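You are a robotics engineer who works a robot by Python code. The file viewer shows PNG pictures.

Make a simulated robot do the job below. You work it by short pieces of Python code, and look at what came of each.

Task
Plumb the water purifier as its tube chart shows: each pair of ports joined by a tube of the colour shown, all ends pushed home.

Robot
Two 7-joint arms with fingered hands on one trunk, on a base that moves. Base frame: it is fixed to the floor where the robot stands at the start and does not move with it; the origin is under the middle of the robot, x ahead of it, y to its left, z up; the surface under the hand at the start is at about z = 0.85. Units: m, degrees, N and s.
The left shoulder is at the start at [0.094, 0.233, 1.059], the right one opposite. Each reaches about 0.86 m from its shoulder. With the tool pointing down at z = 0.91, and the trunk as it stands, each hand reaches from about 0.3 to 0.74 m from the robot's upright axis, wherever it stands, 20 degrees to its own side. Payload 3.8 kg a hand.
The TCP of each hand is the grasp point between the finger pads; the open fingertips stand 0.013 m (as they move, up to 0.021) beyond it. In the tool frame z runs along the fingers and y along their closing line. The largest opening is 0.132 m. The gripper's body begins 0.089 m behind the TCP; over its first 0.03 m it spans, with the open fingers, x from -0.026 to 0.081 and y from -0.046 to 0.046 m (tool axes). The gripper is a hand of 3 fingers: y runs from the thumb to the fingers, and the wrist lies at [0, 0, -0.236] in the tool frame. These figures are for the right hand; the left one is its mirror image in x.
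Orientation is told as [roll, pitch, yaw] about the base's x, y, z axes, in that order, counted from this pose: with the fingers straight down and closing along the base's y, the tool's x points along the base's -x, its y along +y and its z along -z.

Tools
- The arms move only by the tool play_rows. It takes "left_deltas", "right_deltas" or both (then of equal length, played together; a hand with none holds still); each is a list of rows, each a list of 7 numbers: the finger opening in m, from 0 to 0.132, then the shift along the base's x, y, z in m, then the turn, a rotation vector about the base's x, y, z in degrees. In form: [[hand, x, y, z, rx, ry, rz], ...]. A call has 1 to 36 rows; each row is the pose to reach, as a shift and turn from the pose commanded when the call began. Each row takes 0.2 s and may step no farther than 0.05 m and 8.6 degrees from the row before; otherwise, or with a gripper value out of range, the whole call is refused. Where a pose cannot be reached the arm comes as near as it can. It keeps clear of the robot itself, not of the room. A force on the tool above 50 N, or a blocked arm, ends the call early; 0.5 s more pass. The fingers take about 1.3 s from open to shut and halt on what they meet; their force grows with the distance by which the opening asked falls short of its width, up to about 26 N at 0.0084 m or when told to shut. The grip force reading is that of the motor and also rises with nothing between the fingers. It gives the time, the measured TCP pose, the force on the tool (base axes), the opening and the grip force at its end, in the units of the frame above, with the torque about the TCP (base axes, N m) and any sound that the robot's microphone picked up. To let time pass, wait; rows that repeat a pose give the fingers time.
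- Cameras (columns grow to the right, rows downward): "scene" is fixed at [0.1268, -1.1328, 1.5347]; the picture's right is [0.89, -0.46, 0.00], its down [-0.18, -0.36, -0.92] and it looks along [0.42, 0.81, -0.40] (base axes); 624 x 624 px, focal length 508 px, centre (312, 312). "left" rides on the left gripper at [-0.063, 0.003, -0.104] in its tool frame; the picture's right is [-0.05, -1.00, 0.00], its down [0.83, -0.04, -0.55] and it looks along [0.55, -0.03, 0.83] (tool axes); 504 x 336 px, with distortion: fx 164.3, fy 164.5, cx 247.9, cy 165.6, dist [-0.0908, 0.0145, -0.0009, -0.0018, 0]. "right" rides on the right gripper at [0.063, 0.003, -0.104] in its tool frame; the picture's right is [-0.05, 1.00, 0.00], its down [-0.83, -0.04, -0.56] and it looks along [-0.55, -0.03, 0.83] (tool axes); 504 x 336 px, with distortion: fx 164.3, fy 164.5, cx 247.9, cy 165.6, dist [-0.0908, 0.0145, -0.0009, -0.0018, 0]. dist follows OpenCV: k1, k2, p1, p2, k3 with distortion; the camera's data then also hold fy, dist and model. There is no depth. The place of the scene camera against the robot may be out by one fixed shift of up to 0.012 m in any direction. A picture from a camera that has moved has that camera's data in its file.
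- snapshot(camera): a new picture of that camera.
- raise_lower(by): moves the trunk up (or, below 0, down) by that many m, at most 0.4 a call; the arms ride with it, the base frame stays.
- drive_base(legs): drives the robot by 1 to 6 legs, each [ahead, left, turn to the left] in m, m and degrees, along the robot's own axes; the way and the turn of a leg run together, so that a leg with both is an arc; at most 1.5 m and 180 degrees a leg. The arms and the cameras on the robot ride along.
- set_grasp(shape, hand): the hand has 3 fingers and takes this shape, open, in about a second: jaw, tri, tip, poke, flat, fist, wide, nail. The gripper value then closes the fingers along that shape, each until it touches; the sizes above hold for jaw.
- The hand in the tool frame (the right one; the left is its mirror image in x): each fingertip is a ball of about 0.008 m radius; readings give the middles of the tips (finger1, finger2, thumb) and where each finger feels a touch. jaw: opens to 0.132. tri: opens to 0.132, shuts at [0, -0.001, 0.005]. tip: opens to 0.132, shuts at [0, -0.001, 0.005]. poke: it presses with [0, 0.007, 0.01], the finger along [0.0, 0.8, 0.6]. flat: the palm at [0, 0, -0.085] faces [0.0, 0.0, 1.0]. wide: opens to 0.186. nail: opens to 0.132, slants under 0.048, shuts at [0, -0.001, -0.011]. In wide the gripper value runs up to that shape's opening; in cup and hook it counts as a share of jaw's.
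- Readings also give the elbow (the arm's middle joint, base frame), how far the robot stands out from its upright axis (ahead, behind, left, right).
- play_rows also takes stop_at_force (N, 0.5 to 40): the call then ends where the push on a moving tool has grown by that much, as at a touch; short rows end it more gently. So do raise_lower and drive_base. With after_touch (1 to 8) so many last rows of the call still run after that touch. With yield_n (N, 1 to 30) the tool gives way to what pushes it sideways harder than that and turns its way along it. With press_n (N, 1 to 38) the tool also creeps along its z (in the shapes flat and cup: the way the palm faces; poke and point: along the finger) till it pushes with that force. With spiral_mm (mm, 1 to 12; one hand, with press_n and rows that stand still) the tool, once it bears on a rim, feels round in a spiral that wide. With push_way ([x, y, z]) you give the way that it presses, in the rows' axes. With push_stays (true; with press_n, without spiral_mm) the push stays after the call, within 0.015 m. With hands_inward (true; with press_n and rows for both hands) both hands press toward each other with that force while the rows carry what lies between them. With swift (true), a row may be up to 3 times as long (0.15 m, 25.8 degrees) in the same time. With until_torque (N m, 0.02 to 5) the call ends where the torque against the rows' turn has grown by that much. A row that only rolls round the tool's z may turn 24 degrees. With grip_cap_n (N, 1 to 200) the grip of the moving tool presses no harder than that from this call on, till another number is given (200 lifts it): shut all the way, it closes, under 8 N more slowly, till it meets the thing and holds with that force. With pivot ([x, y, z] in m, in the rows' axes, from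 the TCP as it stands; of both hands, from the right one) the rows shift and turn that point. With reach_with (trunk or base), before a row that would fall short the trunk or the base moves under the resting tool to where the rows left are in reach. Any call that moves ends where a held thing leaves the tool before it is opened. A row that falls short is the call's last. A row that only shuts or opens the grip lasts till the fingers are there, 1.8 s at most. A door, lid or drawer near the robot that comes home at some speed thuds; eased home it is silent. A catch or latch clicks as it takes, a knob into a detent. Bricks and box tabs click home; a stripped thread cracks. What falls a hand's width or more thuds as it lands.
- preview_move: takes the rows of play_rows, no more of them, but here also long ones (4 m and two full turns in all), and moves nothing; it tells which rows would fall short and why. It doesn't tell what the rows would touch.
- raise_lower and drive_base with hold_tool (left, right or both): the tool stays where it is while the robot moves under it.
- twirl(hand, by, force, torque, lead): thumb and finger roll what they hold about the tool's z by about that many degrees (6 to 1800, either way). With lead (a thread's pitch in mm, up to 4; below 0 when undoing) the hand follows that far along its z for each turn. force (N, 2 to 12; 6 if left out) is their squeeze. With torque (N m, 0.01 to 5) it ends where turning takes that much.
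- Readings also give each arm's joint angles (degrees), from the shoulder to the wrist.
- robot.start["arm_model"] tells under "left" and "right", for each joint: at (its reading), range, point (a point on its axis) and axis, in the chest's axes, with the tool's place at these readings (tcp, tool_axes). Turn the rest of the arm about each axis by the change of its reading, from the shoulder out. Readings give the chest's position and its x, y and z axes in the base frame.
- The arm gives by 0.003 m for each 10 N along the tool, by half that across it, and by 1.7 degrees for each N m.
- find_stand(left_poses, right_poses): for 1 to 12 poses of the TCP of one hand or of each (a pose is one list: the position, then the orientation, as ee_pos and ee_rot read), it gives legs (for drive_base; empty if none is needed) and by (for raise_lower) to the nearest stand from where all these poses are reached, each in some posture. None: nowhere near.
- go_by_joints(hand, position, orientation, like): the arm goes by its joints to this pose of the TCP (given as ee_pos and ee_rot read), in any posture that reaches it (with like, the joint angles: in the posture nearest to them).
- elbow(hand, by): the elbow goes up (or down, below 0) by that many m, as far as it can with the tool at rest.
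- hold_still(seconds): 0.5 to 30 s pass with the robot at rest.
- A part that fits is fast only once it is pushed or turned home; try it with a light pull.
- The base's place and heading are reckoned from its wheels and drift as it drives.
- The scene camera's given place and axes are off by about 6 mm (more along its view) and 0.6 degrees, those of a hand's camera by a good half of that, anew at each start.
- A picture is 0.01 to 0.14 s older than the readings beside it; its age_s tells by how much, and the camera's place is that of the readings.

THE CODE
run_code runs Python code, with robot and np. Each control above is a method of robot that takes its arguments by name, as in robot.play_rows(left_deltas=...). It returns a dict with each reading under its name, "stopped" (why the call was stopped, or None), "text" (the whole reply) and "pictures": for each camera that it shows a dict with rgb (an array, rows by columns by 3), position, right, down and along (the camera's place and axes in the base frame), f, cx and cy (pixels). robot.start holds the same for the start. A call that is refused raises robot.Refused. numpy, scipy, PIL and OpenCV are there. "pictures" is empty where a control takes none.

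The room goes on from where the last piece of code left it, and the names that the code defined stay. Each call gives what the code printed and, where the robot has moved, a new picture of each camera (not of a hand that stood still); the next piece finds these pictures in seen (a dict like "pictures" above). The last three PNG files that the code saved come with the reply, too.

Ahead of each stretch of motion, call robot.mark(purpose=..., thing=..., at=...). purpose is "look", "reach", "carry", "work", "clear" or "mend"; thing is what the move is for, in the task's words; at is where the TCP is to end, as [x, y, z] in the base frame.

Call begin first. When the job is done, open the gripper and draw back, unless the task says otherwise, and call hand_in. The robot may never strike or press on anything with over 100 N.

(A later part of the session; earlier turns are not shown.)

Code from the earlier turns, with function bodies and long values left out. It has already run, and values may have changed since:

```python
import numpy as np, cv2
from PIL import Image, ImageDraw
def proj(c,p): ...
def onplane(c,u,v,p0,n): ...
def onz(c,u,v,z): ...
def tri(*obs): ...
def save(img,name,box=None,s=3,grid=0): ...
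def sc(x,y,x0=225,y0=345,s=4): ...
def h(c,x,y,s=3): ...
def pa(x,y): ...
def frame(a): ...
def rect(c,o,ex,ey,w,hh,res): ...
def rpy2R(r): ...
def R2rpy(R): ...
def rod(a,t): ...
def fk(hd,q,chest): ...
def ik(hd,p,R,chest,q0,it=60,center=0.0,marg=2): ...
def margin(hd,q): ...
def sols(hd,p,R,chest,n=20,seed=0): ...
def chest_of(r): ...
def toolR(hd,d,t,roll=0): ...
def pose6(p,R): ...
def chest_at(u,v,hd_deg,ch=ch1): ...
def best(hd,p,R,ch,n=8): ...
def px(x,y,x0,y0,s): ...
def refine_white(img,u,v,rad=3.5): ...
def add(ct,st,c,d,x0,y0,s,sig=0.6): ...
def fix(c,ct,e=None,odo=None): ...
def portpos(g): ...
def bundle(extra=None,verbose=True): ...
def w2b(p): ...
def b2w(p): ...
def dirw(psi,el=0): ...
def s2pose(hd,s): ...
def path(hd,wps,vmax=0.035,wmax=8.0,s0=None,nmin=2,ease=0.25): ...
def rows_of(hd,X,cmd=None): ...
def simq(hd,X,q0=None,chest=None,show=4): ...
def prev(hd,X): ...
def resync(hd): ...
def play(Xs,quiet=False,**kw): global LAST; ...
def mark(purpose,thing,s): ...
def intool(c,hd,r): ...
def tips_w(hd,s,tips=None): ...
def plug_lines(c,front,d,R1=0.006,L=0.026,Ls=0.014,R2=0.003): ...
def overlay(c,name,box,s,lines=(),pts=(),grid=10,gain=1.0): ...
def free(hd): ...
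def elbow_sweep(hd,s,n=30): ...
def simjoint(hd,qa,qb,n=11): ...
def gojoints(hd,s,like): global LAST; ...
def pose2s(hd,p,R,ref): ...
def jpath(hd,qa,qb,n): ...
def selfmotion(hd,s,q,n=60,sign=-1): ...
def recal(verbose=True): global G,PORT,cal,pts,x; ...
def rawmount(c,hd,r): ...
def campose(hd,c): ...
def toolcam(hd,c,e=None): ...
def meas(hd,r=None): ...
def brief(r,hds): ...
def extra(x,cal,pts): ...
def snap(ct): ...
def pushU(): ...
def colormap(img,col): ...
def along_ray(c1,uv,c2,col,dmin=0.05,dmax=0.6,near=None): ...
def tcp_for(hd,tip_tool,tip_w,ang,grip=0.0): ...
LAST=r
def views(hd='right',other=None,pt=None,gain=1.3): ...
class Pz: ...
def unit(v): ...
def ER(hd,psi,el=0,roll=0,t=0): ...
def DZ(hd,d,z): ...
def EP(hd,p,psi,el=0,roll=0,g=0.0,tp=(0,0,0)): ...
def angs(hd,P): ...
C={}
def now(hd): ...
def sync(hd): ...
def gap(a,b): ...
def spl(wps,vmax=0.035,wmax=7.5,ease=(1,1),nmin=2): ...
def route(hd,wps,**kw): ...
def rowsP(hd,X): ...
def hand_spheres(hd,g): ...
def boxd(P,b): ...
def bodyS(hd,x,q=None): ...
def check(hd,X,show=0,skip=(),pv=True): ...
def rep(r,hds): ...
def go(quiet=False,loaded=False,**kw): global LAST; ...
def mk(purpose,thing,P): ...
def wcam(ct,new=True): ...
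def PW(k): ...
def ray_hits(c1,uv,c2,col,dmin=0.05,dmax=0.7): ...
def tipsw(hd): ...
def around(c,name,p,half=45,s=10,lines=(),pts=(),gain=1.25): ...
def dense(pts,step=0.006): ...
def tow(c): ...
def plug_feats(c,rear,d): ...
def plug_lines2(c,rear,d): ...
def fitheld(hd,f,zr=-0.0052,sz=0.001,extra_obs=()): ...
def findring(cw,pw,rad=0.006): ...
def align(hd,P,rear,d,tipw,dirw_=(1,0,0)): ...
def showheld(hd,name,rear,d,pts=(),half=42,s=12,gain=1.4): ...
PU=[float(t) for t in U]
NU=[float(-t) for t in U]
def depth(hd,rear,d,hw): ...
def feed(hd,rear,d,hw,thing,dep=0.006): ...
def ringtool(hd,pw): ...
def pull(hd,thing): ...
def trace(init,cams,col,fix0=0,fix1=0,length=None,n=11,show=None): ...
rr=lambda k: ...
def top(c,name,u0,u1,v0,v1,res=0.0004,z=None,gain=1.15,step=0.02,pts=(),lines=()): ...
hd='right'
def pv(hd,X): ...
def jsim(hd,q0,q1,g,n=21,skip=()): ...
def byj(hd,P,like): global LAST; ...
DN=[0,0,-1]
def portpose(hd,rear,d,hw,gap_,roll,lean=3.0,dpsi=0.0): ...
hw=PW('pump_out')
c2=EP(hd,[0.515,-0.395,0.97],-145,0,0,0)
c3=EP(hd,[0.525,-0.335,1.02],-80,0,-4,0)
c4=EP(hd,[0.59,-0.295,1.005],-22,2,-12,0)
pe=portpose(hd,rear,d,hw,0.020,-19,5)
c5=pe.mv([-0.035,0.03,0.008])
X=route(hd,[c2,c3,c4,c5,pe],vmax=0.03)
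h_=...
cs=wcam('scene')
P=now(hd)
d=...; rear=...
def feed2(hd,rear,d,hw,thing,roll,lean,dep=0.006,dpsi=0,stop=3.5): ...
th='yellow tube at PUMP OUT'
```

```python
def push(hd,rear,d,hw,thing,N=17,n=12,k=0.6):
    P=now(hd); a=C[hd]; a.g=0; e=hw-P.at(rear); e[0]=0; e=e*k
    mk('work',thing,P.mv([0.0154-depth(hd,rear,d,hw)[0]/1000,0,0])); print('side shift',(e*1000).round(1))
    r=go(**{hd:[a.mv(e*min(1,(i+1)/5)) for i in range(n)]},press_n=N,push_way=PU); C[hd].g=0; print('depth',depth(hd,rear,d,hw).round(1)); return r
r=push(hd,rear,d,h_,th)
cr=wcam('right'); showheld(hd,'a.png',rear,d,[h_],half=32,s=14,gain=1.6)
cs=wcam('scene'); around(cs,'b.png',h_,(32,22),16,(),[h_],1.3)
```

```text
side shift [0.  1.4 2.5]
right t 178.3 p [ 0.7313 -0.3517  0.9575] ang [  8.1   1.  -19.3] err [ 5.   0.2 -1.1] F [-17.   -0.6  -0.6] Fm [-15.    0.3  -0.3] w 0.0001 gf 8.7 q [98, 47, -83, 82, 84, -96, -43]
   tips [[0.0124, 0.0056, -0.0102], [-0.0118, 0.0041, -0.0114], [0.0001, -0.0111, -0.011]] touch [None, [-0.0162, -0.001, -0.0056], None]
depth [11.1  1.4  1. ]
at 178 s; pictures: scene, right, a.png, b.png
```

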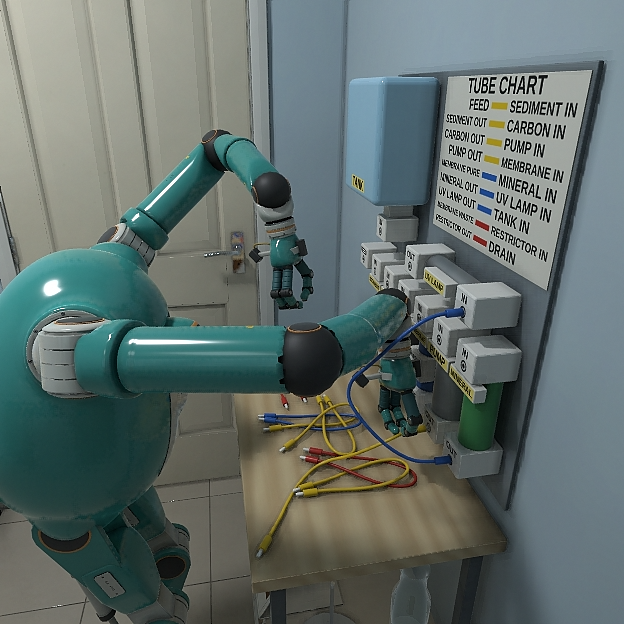

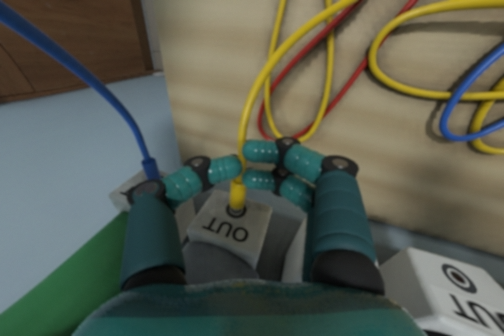

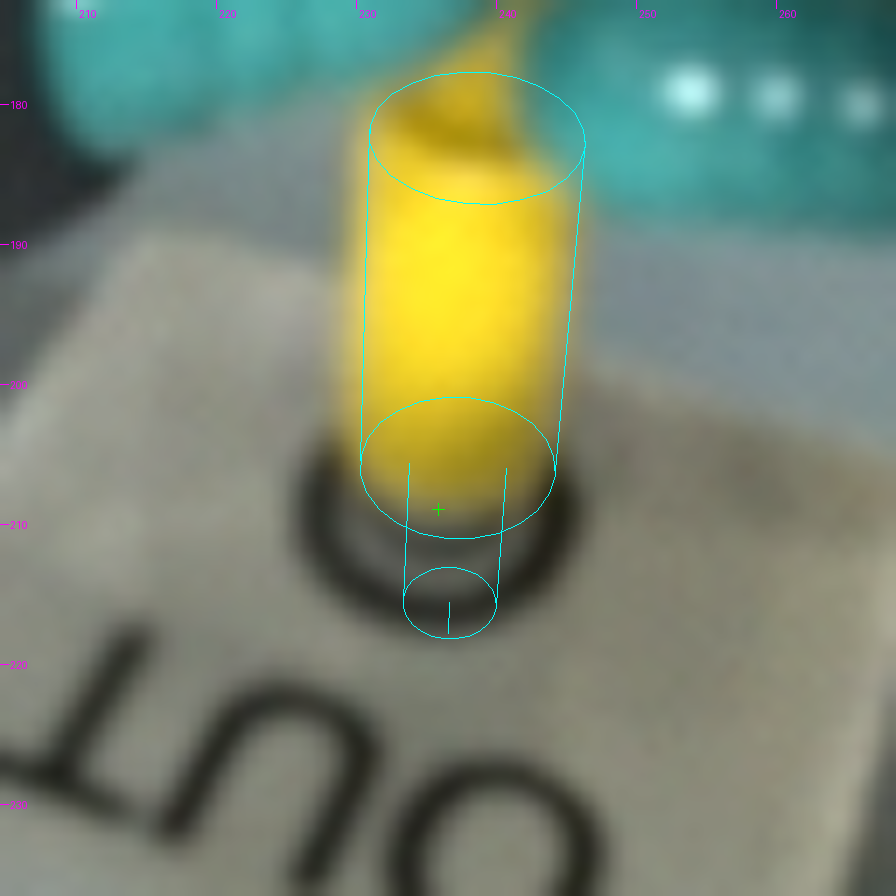

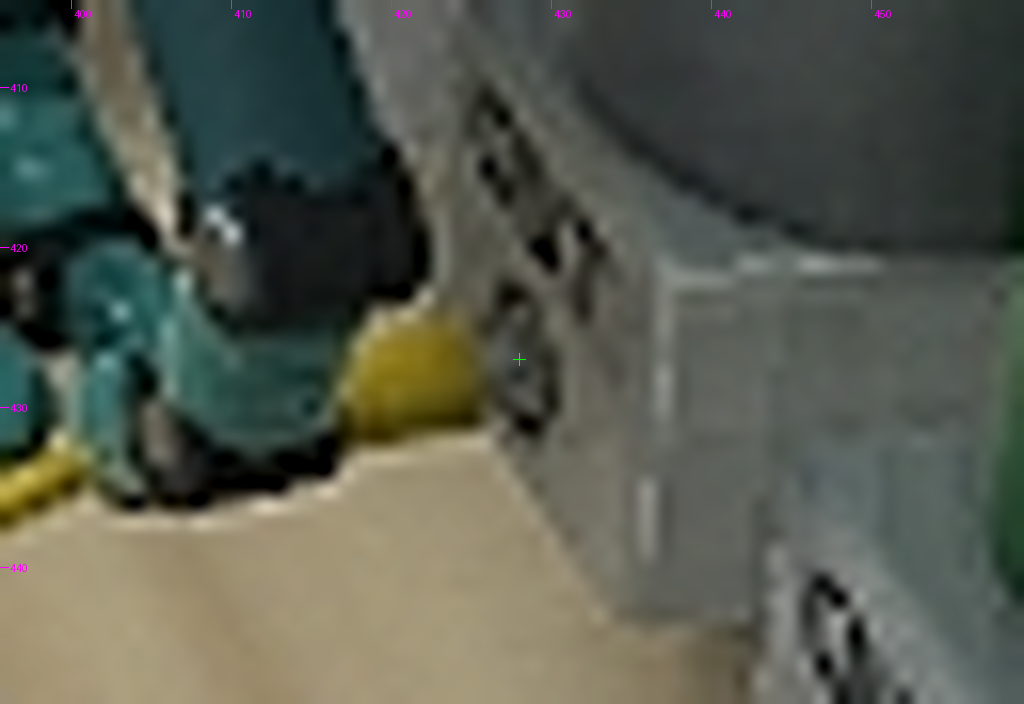

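```python
print(LAST['text'])
print(b2w(LAST['right_moment']))
cl=wcam('left'); overlay(cl,'a.png',(150,170,260,310),8,gain=1.4)
overlay(cs,'b.png',(340,270,470,450),6,gain=1.3)
```

```text
clock: 178.3
left_ee_pos: [0.5261, -0.2729, 1.131]
left_ee_rot: [-0.3, 15.0, 129.1]
left_contact_force: [0.2, 0.8, 0.4]
left_mean force: [-0.01, 0.2, -0.14]
left_moment: [0.03, -0.02, 0.01]
left_gripper_width: 0.0291
left_finger_force: 0.0
left_shape: nail
left_fingertips: [[-0.0119, 0.0236, -0.0117], [0.0121, 0.0227, -0.0108], [0.0001, -0.0247, -0.0123]]
left_joint angles: [137.1, 55.8, -96.1, 113.8, -64.0, 67.2, 135.7]
left_elbow: [0.4832, 0.0682, 1.4045]
right_ee_pos: [0.6083, -0.5363, 0.9586]
right_ee_rot: [-19.2, -0.8, -7.5]
right_contact_force: [-16.5, 4.0, -0.6]
right_mean force: [-14.34, 4.37, -0.26]
right_moment: [-0.02, -0.13, 0.05]
right_gripper_width: 0.0001
right_finger_force: 8.7
right_shape: nail
right_fingertips: [[0.0124, 0.0056, -0.0102], [-0.0118, 0.0041, -0.0114], [0.0001, -0.0111, -0.011]]
right_touch: [-, [-0.0162, -0.001, -0.0056], -]
right_joint angles: [98.0, 47.0, -82.8, 82.2, 83.5, -95.7, -42.7]
right_elbow: [0.3673, -0.6211, 1.2157]
right joints allow a turn about the tool's z of: [220.0, -120.0]
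trunk travel left (down, up): [-0.47, 0.012]
robot x, y, heading: [0.1404, -0.1955, -15.9]
stands out: [0.584, 0.28, 0.412, 0.425]
chest position: [0.1312, -0.1906, 1.1744]
chest axes: [[0.9475, -0.2655, -0.1784], [0.2698, 0.9629, 0.0], [0.1718, -0.0481, 0.984]]
[ 0.0158 -0.1306  0.05  ]
at 178 s; pictures: a.png, b.png
```

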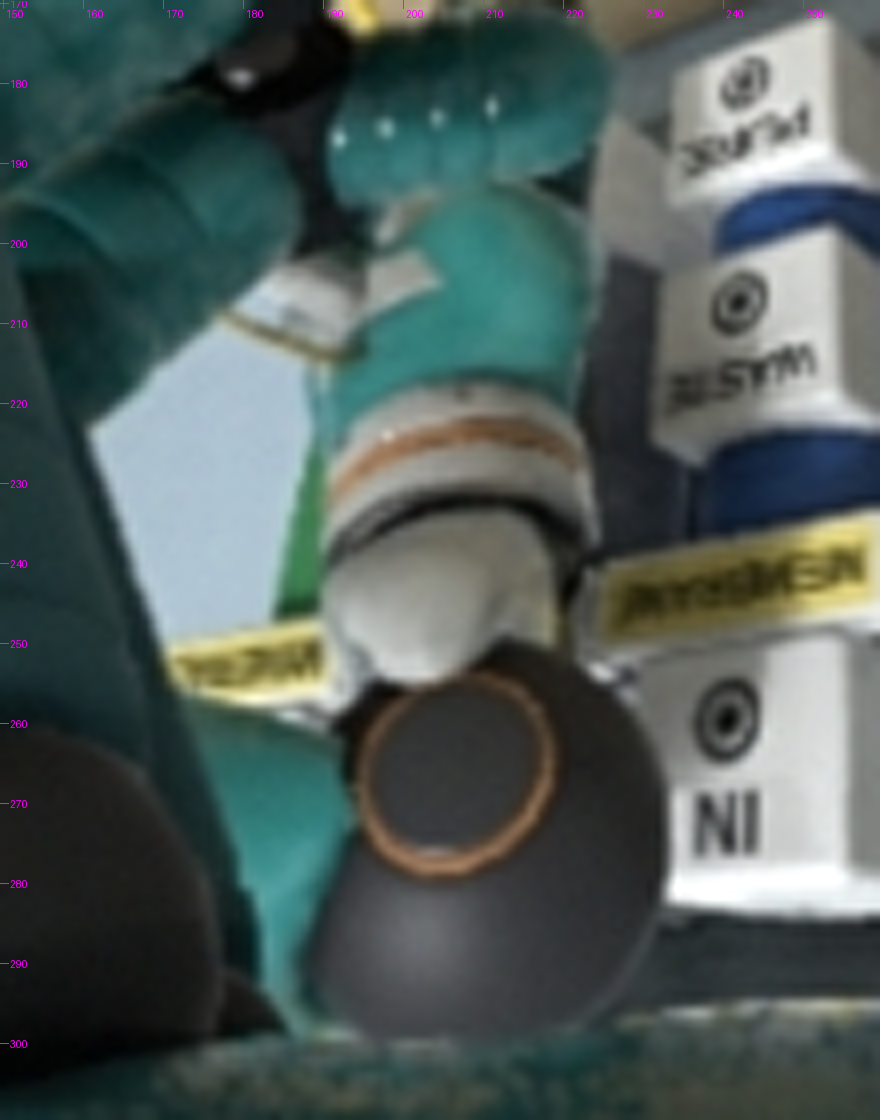

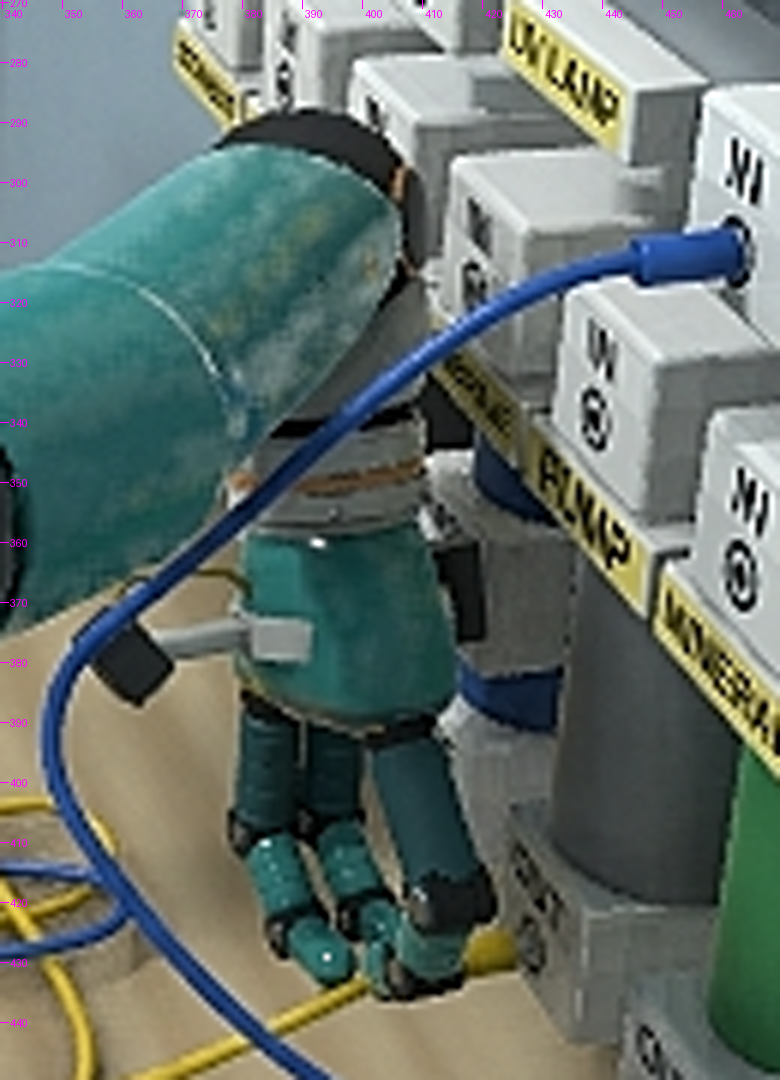

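```python
r=push(hd,rear,d,h_,th,N=23,n=10,k=0.3)
cr=wcam('right'); showheld(hd,'a.png',rear,d,[h_],half=32,s=14,gain=1.6)
cs=wcam('scene'); around(cs,'b.png',h_,(32,22),16,(),[h_],1.3); print(b2w(LAST['right_moment']))
```

```text
side shift [ 0.  -0.   0.9]
right t 180.6 p [ 0.7317 -0.3517  0.9576] ang [  8.3   0.8 -19.5] err [ 0.4 -0.  -0.8] F [-21.7   1.   -0.8] Fm [-22.3   1.   -0.7] w 0.0001 gf 8.9 q [98, 47, -83, 82, 83, -96, -43]
   tips [[0.0124, 0.0056, -0.0102], [-0.0123, 0.0051, -0.0109], [0.0001, -0.0111, -0.011]] touch [None, [-0.016, -0.0013, -0.0048], None]
depth [11.6  1.6  0.9]
[-0.0061 -0.1263  0.06  ]
at 181 s; pictures: scene, a.png, b.png
```

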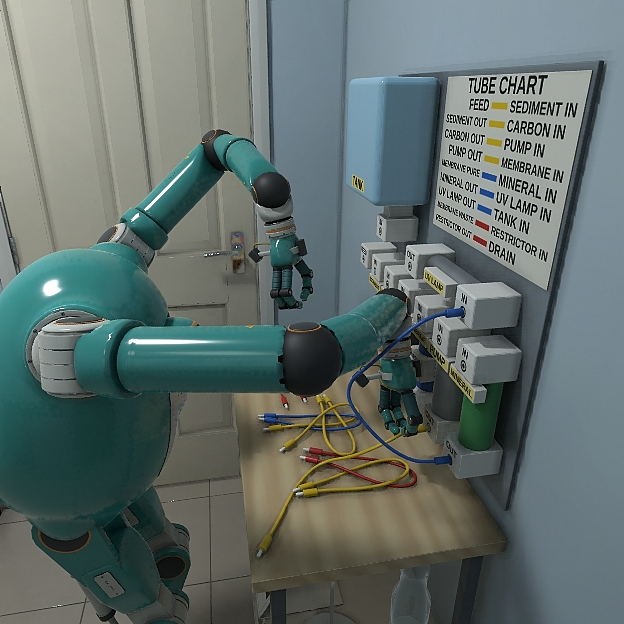

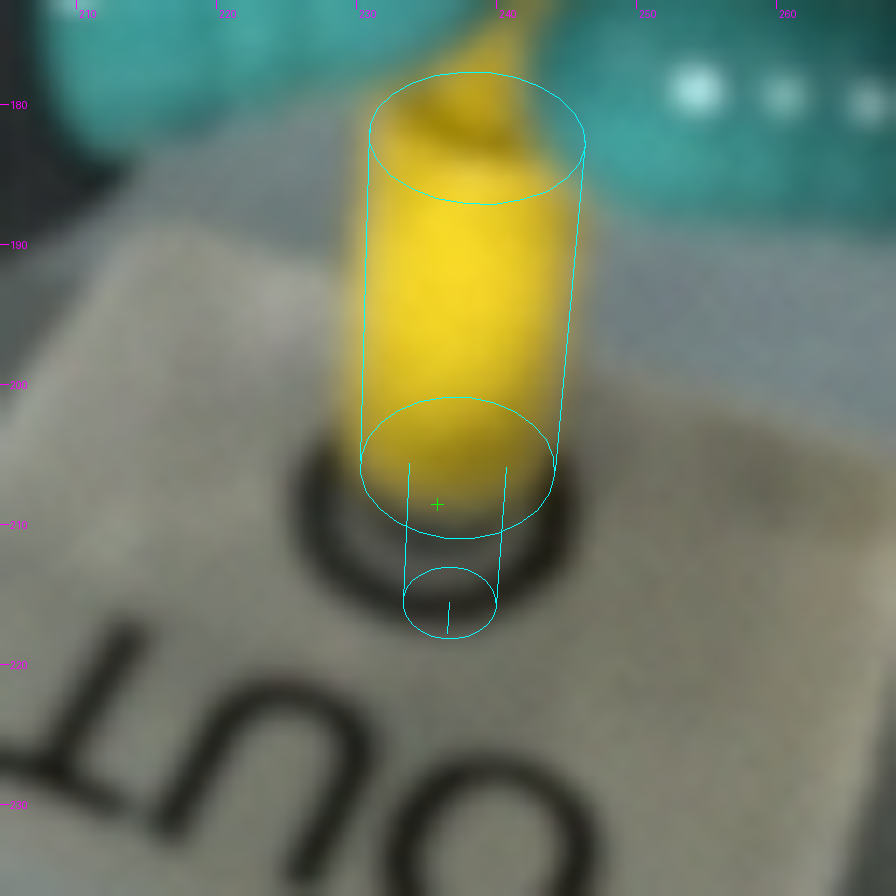

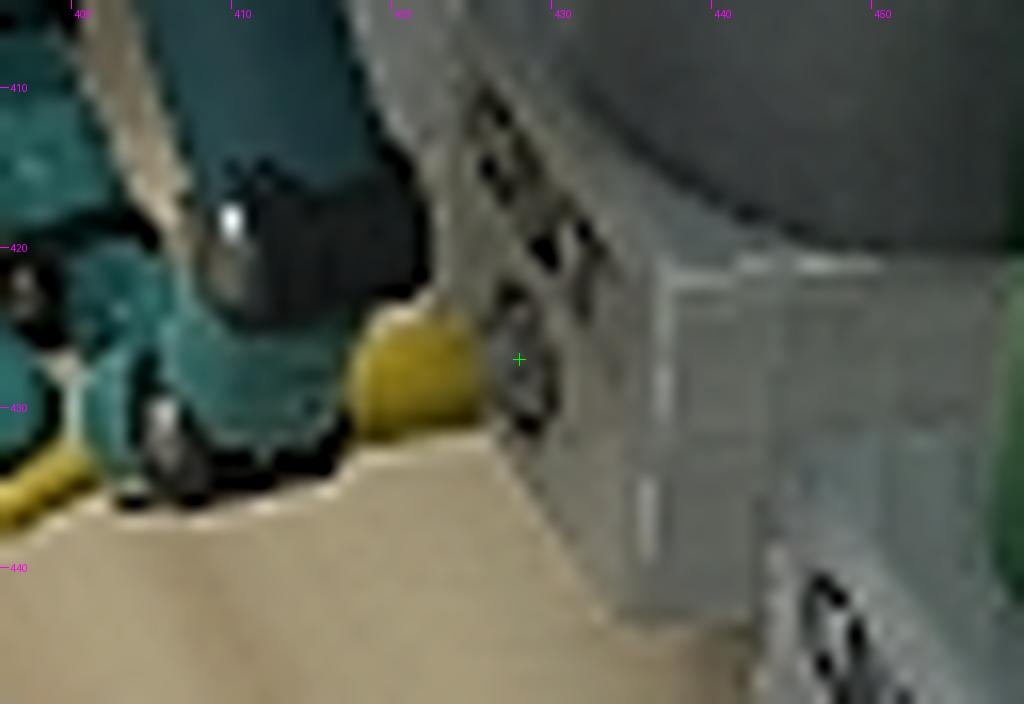

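```python
def wrench(hd,hw):
    F=b2w(LAST.get(hd+'_mean force',LAST[hd+'_contact_force'])); M=b2w(LAST[hd+'_moment']); r_=now(hd).p-(hw+[0.003,0,0])
    print('F',F.round(1),'M at hole',(M+np.cross(r_,F)).round(3))
wrench(hd,h_)
a=C[hd]; sh=[(-0.7,0.4),(-1.4,0.8),(-2,1.0),(-2,1.0),(-2,0.3),(-1.7,-0.4),(-1.2,0),(-1.2,0.4),(-1.2,0.4),(-1.2,0.4)]
r=go(right=[a.mv([0,y/1000,z/1000]) for y,z in sh],press_n=23,push_way=PU); C[hd].g=0; print(depth(hd,rear,d,h_).round(1)); wrench(hd,h_)
cr=wcam('right'); showheld(hd,'a.png',rear,d,[h_],half=32,s=14,gain=1.6)
cs=wcam('scene'); around(cs,'b.png',h_,(32,22),16,(),[h_],1.3)
```

```text
F [-22.3   1.   -0.7] M at hole [0.004 0.087 0.034]
right t 182.8 p [ 0.7371 -0.3529  0.9585] ang [  8.2   0.8 -19.5] err [5.4 0.  0.6] F [-23.4   0.6   0.4] Fm [-22.    0.4   0.5] w 0.0001 gf 8.6 q [98, 46, -83, 80, 83, -96, -44]
   tips [[0.0124, 0.0056, -0.0102], [-0.0123, 0.0051, -0.0109], [0.0001, -0.0111, -0.011]] touch [None, [-0.0163, -0.0005, -0.0051], None]
  >> heard: snap
[16.9  0.4  1.9]
F [-22.    0.4   0.5] M at hole [-0.002  0.116  0.037]
at 183 s; pictures: scene, right, a.png, b.png
```

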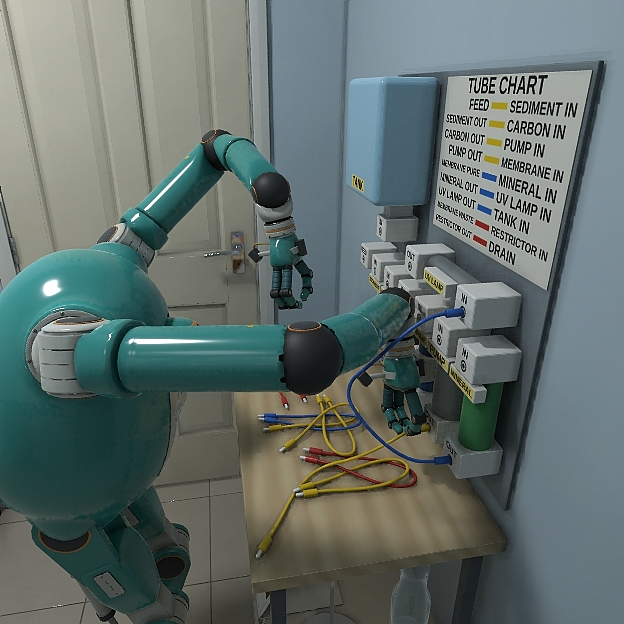

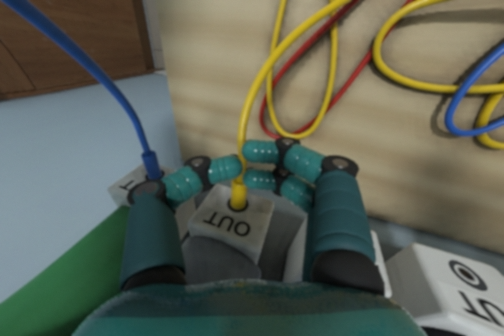

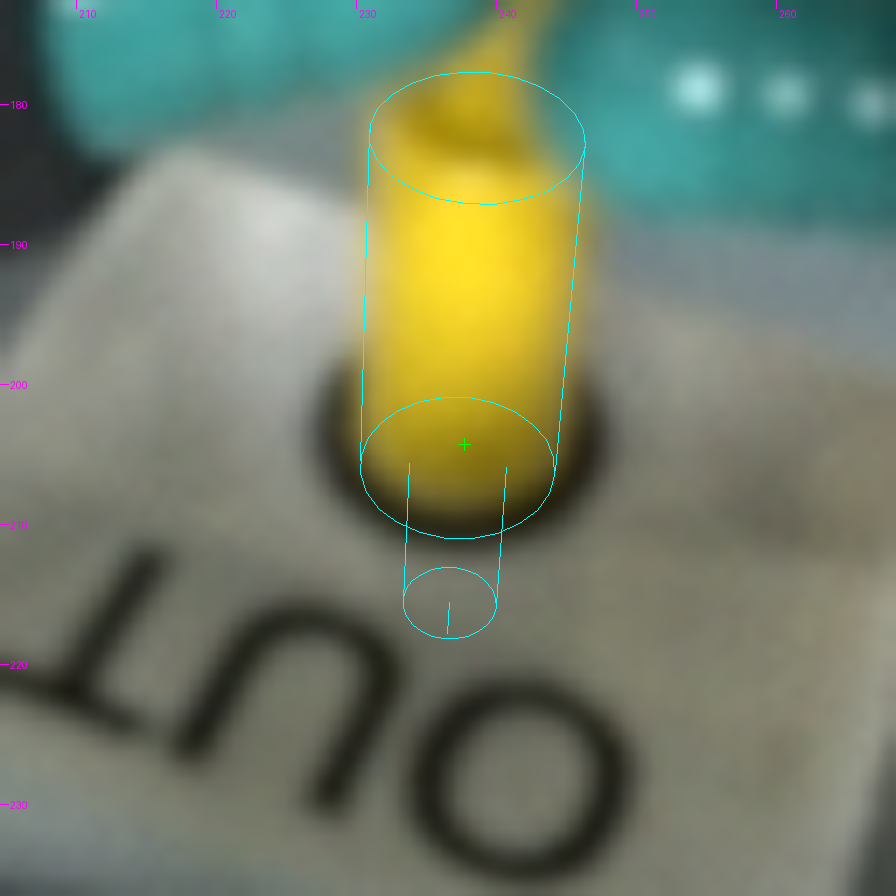

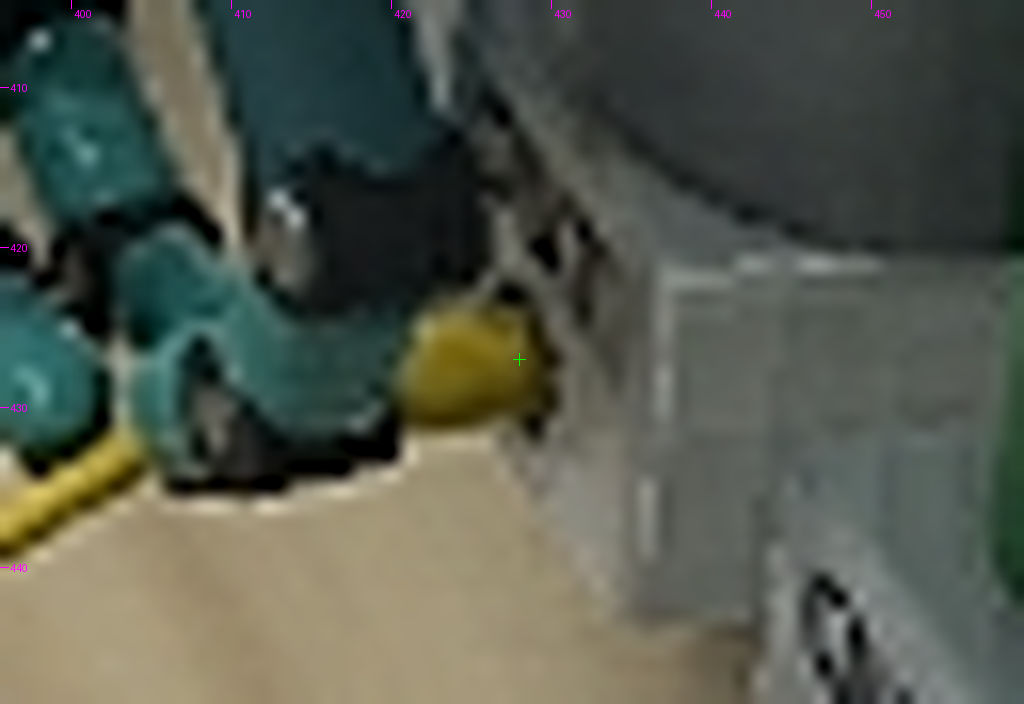

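```python
def pull(hd,thing,N=4):
    a=C[hd]; a.g=0; F=b2w(LAST[hd+'_contact_force'])[0]; b=a.mv([min(0,F)*0.00034,0,0]); mk('work',thing,a.mv([-0.002,0,0]))
    u0=now(hd).p[0]; r=go(**{hd:[b]*5},press_n=N,push_way=NU); C[hd].g=0; print('pull moved mm',round((C[hd].p[0]-u0)*1000,1)); return r
r=pull(hd,th)
cr=wcam('right'); cs=wcam('scene'); cl=wcam('left')
around(cr,'a.png',h_,28,12,(),[h_],1.5)
f=top(cs,'b.png',0.42,0.66,-0.55,-0.24,0.0003)
f2=top(cl,'c.png',0.42,0.66,-0.55,-0.24,0.0003)
```

```text
right t 184.2 p [ 0.7325 -0.3528  0.9598] ang [  8.2   1.4 -19.3] err [3.4 0.1 1.3] F [8.4 0.9 2.1] Fm [7.7 0.7 0.8] w 0.0001 gf 9.4 q [98, 48, -82, 83, 83, -96, -42]
   tips [[0.0124, 0.0056, -0.0102], [-0.0127, 0.005, -0.01], [0.0001, -0.0111, -0.011]] touch None
pull moved mm -4.6
at 184 s; pictures: scene, right, left, a.png, b.png, c.png
```

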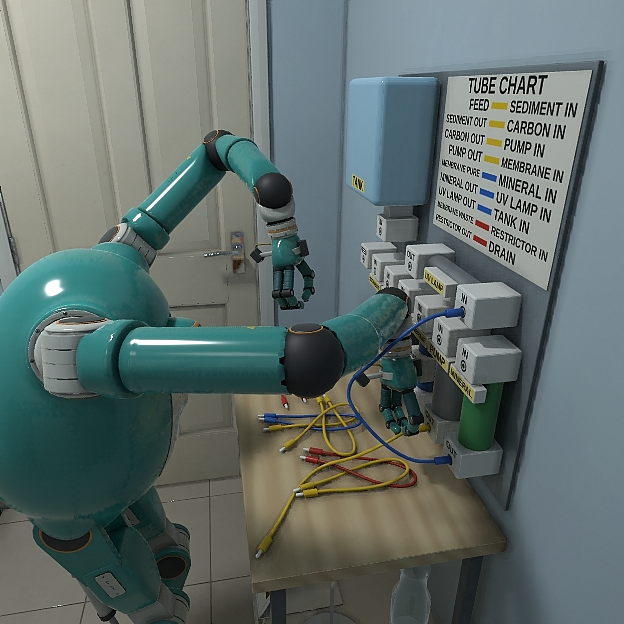

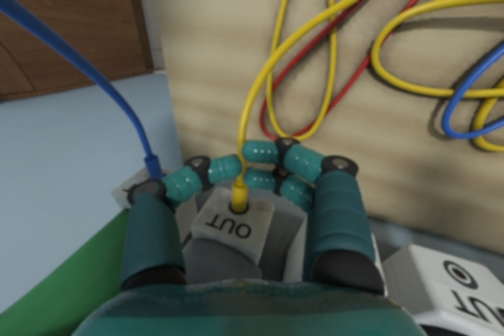

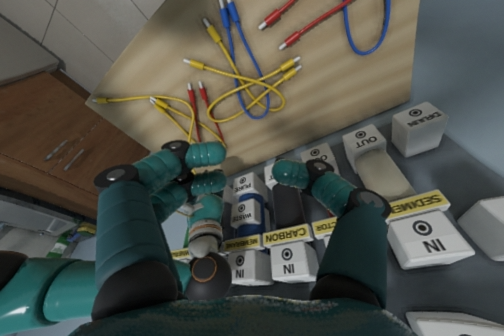

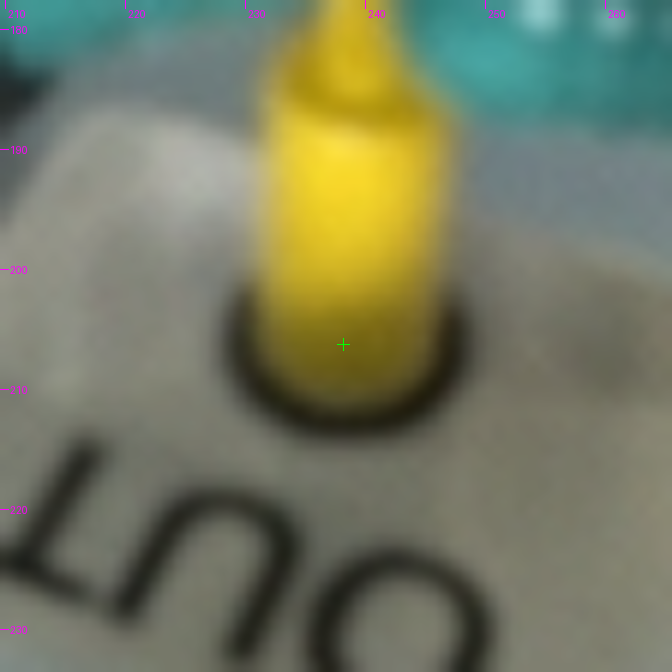

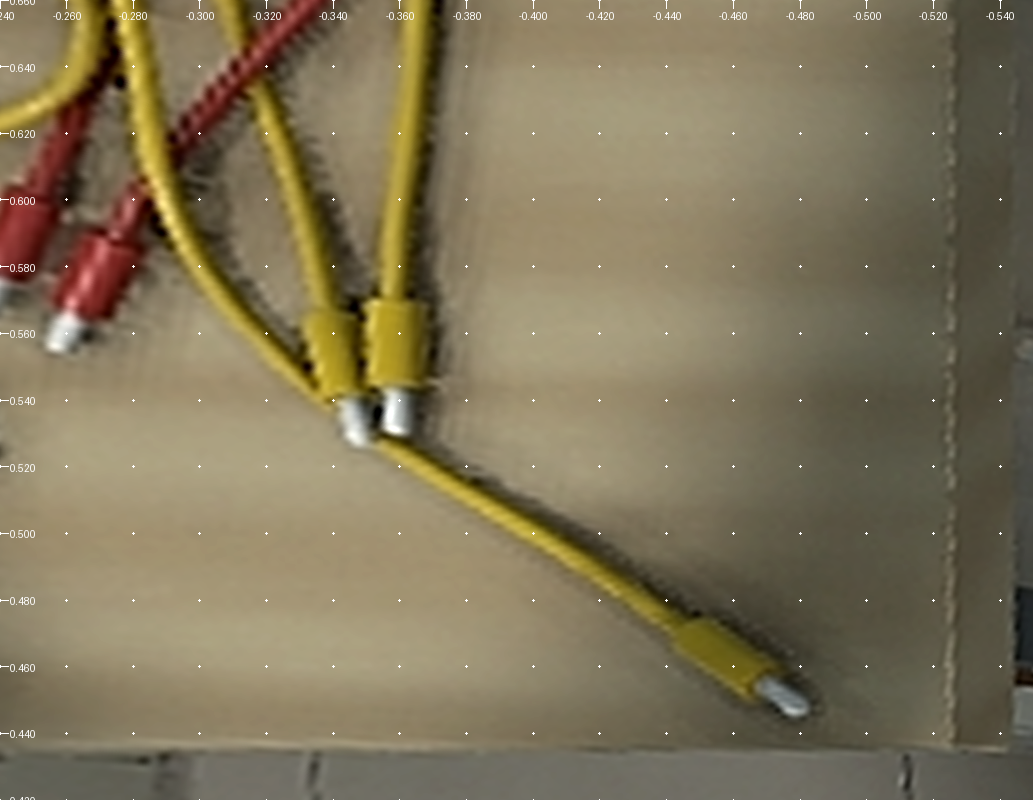

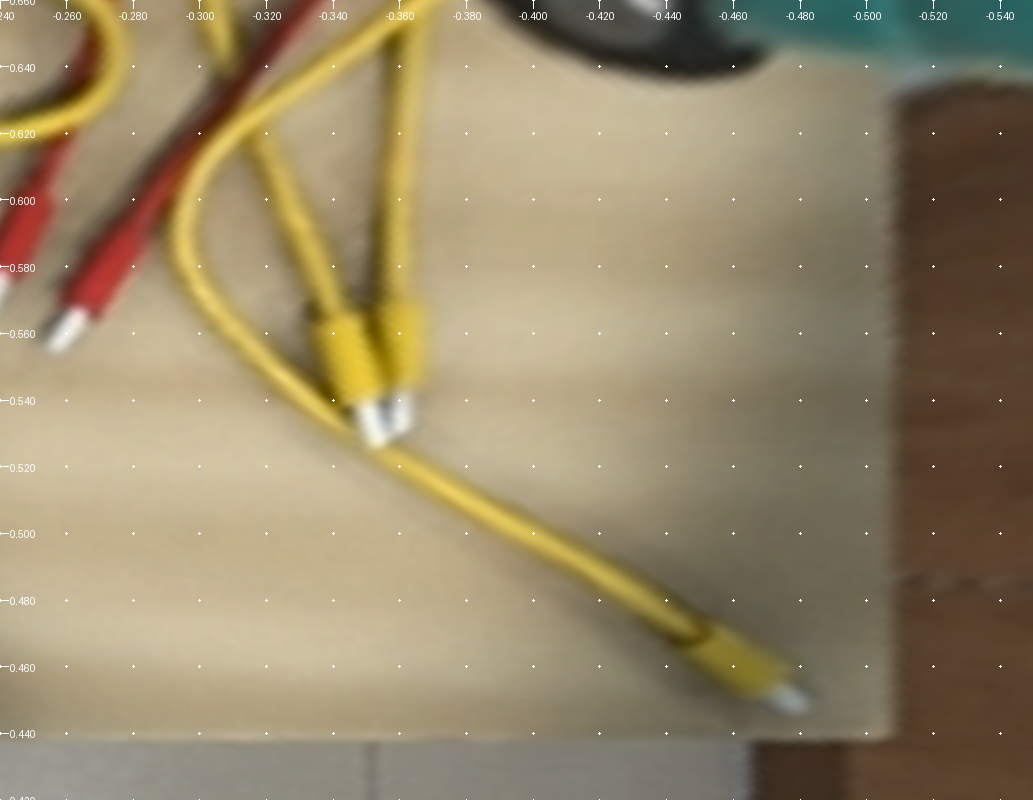

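```python
def dirv(psi): return np.array([np.cos(np.radians(psi)),np.sin(np.radians(psi)),0])
def grasp_pose(hd,rear_uv,psi,z=0.8492,g=0.018,back=0.0185,roll=None,el=0):
    roll=(2 if hd=='right' else -2) if roll is None else roll
    p=np.array([rear_uv[0],rear_uv[1],z])-dirv(psi)*back; return EP(hd,p,psi,el,roll,g)
def release_rows(hd,g=0.026,relax=True):
    a=C[hd]; F=b2w(LAST[hd+'_contact_force'])[0]; a=a.mv([max(F,0)*0.00015 if relax else 0,0,0]); return [a.mv([0,0,0],g=g*0.75),a.mv([0,0,0],g=g)]
hv=grasp_pose(hd,(0.470,-0.447),-123.5,z=0.880)
R_=release_rows(hd); o=R_[-1]; b=o.mv([-0.003,0,0],t=[0,0,-0.028])
w1=EP(hd,[0.665,-0.305,1.0],-8,2,-16,0.024); w2=EP(hd,[0.565,-0.31,0.99],-55,0,-6,0.022); w3=EP(hd,[0.495,-0.40,0.925],-108,0,0,0.02)
X=R_+spl([o,b,w1,w2,w3,hv])
# look ahead to the next port
hw2=PW('mem_in'); pe=portpose(hd,rear,d,hw2,0.02,0,5); k1=EP(hd,[0.50,-0.40,0.98],-95,0,0,0); k2=EP(hd,[0.56,-0.30,1.10],-35,3,0,0)
Y=spl([hv,k1,k2,pe.mv([-0.04,0,0]),pe,portpose(hd,rear,d,hw2,-0.0154,0,5)])
check(hd,X+Y,show=5)
if check(hd,X):
    mk('reach','yellow tube (PUMP OUT - MEMBRANE IN), second end',hv); r=go(right=X)
    cr=wcam('right'); f=top(cr,'a.png',0.42,0.56,-0.51,-0.35,0.00016,step=0.01,pts=tipsw('right')+[now(hd).p])
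```

```text
0 [100, 48, -86, 83, 85, -94, -42] 0.0
   5 [111, 49, -92, 94, 100, -92, -16] 0.0
   10 [111, 60, -92, 112, 107, -84, 25] 0.0
   15 [105, 73, -90, 129, 102, -77, 65] 0.0
   20 [88, 89, -90, 141, 84, -70, 98] 0.0
   25 [88, 91, -80, 141, 92, -76, 86] 0.0
   30 [104, 80, -74, 132, 108, -87, 53] 0.0
   35 [116, 67, -77, 118, 113, -91, 17] 0.0
   40 [119, 55, -81, 92, 111, -93, -32] 0.0
   43 [119, 47, -84, 72, 109, -94, -47] 0.0
right rows 44 margin 2 ikerr 0.0 q end [119, 47, -84, 72, 109, -94, -47] {'unit': (0.006, 0, 39), 'uv': (0.006, 43, 39), 'B1': (0.007, 6, 24)}
   every row is in reach
right rows 23 margin 3 ikerr 0.0 q end [82, 90, -88, 141, 78, -69, 105] {'unit': (0.006, 0, 39), 'uv': (0.019, 2, 36), 'B1': (0.007, 6, 24)}
   every row is in reach
right t 189.8 p [ 0.4759 -0.4335  0.8801] ang [-123.4   -0.4    1.9] err [-4.4 -1.9  0.1] F [ 0.1  1.2 -0.8] Fm  w 0.0189 gf 0.1 q [73, 91, -79, 142, 77, -71, 105]
at 190 s; pictures: scene, right, a.png
```

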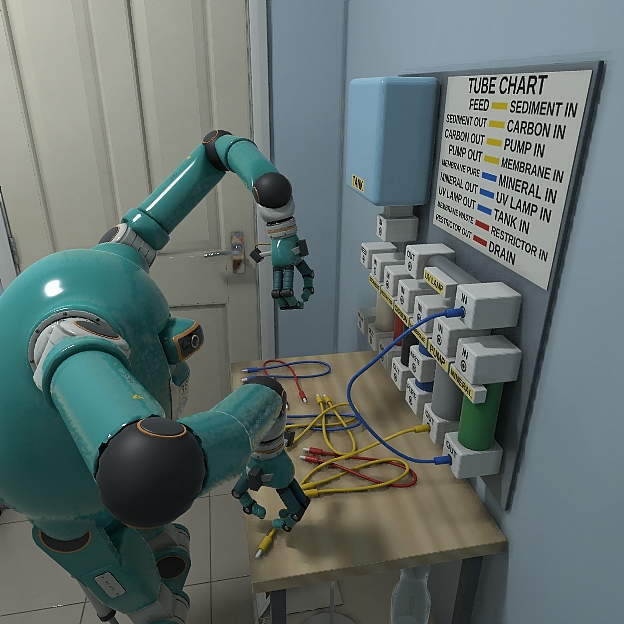

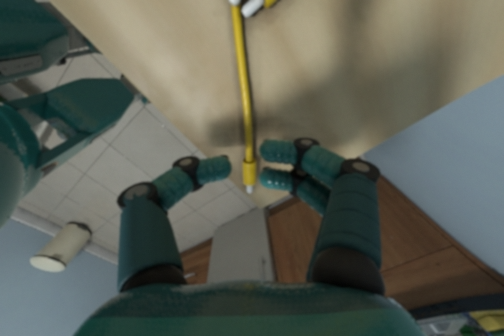

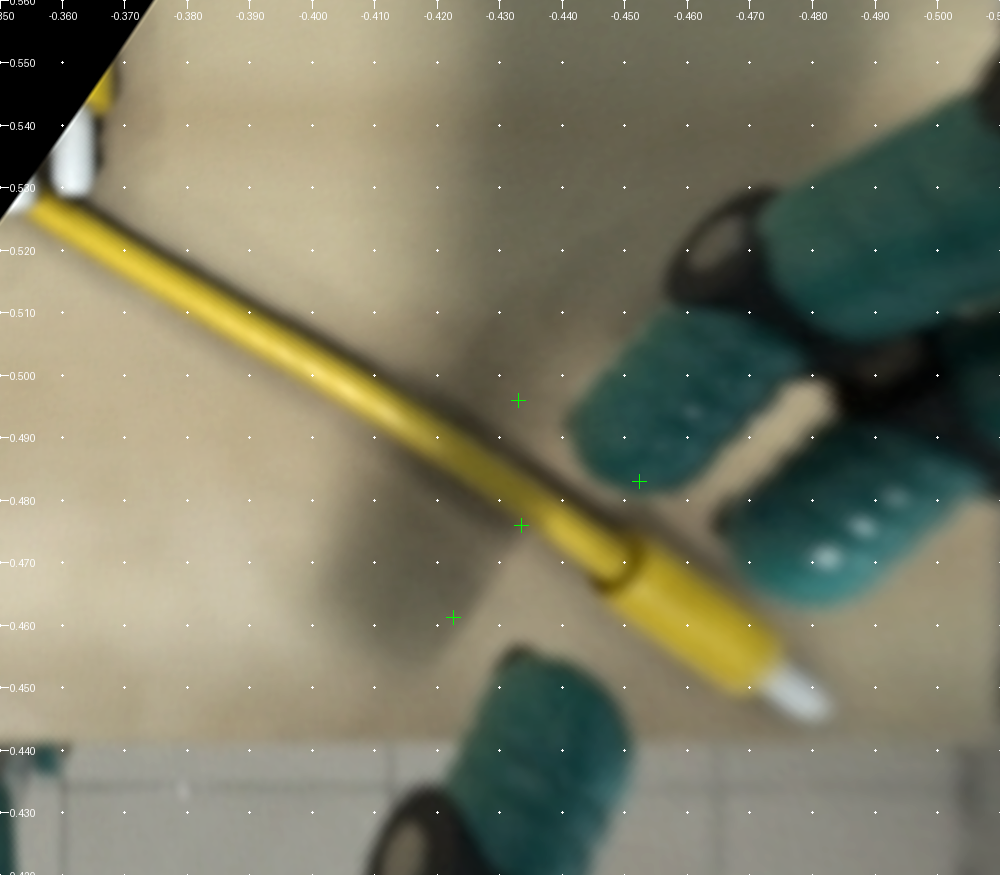

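```python
def pick(hd,g0,thing,cap=9):
    mk('reach',thing,g0); a=C[hd]
    m=Pz([g0.p[0],g0.p[1],g0.p[2]+0.012],g0.R,g0.g)
    r=go(**{hd:route(hd,[m,g0] if a.p[2]>m.p[2]+0.005 else [g0],vmax=0.012)},loaded=True); a=C[hd]
    r=go(**{hd:[a.mv([0,0,0],g=g0.g)]+[a.mv([0,0,0],g=0.0)]*2},press_n=3,push_way=DN,grip_cap_n=cap); C[hd].g=0
    c=wcam(hd); overlay(c,'a.png',(195,135,300,230),9,gain=1.3); return r
th='yellow tube (PUMP OUT - MEMBRANE IN), second end'
r=pick(hd,grasp_pose(hd,(0.4697,-0.449),-124.5),th)
```

```text
right t 190.8 p [ 0.4823 -0.433   0.8481] ang [-124.3   -0.3    1.9] err [ 2.2  0.8 -1.1] F [0.6 0.3 0.5] Fm  w 0.0189 gf 0.2 q [71, 87, -83, 139, 72, -68, 106]
right t 192.7 p [ 0.4815 -0.4314  0.8485] ang [-124.3   -0.5    1.7] err [ 1.4  2.3 -0.7] F [-0.1  0.7  1.3] Fm [0.1 0.2 1.4] w 0.0001 gf 9.1 q [71, 87, -83, 139, 72, -68, 106]
   tips [[0.012, 0.0064, -0.0107], [-0.012, 0.0056, -0.0096], [-0.0002, -0.0102, -0.011]] touch [None, None, [0.0002, -0.0105, -0.0023]]
at 193 s; pictures: scene, right, a.png
```

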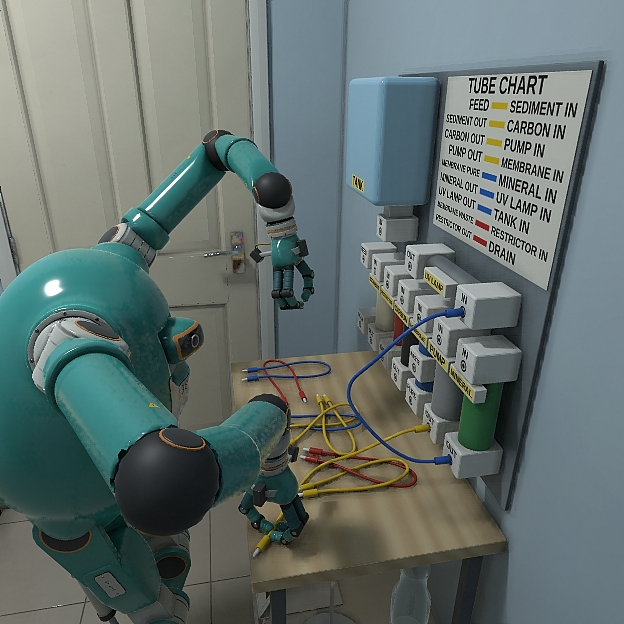

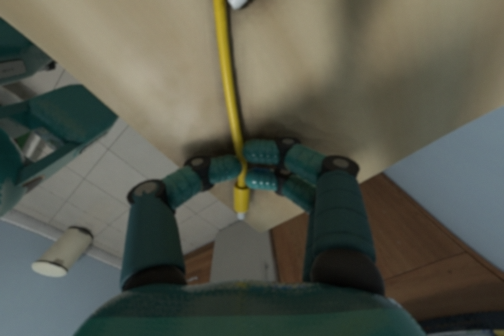

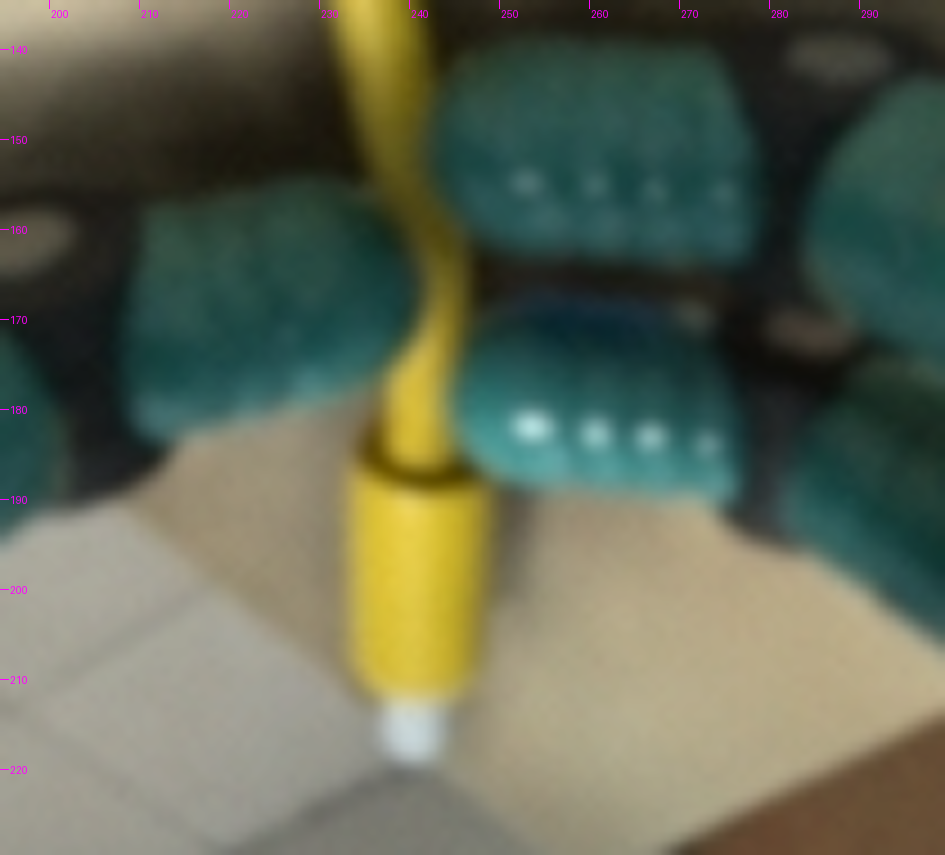

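```python
rear,d=fitheld(hd,[(241.8,188.2),(240.2,212.0),(240.4,219.5)],zr=-0.0078)
hw=PW('mem_in'); pe=portpose(hd,rear,d,hw,0.02,-3,5)
a=C[hd]; L_=[a.mv([0,0,z]) for z in (0.004,0.012,0.022)]
k0=a.mv([0.003,0.003,0.05]); k1=EP(hd,[0.505,-0.395,0.99],-92,0,0,0); k2=EP(hd,[0.565,-0.295,1.105],-35,3,0,0)
X=L_+spl([L_[-1],k0,k1,k2,pe.mv([-0.04,0.002,-0.002]),pe],vmax=0.03,ease=(0,1))
if check(hd,X):
    mk('carry',th,pe); r=go(right=X)
    cr=wcam('right'); h_,s_=findring(cr,hw); print((h_-hw)*1000,s_); showheld(hd,'a.png',rear,d,[h_],half=32,s=14,gain=1.4)
    cs=wcam('scene'); P=now(hd); around(cs,'b.png',P.at(rear+d*0.035),(32,22),16,plug_lines2(cs,P.at(rear),P.R@d),[h_],1.3)
```

```text
held: rear [-17.2  -3.2  -7.8] yaw,pitch [-6.3 -1.2] tip [-57.9  -7.7  -8.7] res [-0.2  0.1  0.7 -0.3 -0.5  0.2 -0.  -0.1]
right rows 24 margin 3 ikerr 0.0 q end [121, 50, -85, 82, 109, -94, -40] {'table': (0.004, 0, 18)}
   every row is in reach
right t 198.1 p [ 0.7014 -0.2653  1.1343] ang [ 6.4  5.1 -3.4] err [ 0.3 -2.6 -0.7] F [-0.4 -0.2 -1.3] Fm  w 0.0001 gf 9.0 q [110, 49, -68, 82, 99, -103, -37]
   tips [[0.012, 0.0064, -0.0107], [-0.012, 0.0056, -0.0096], [-0.0002, -0.0102, -0.011]] touch None
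[ 0.  -0.4  0.2] 0.387941587493147
at 198 s; pictures: scene, right, a.png, b.png
```

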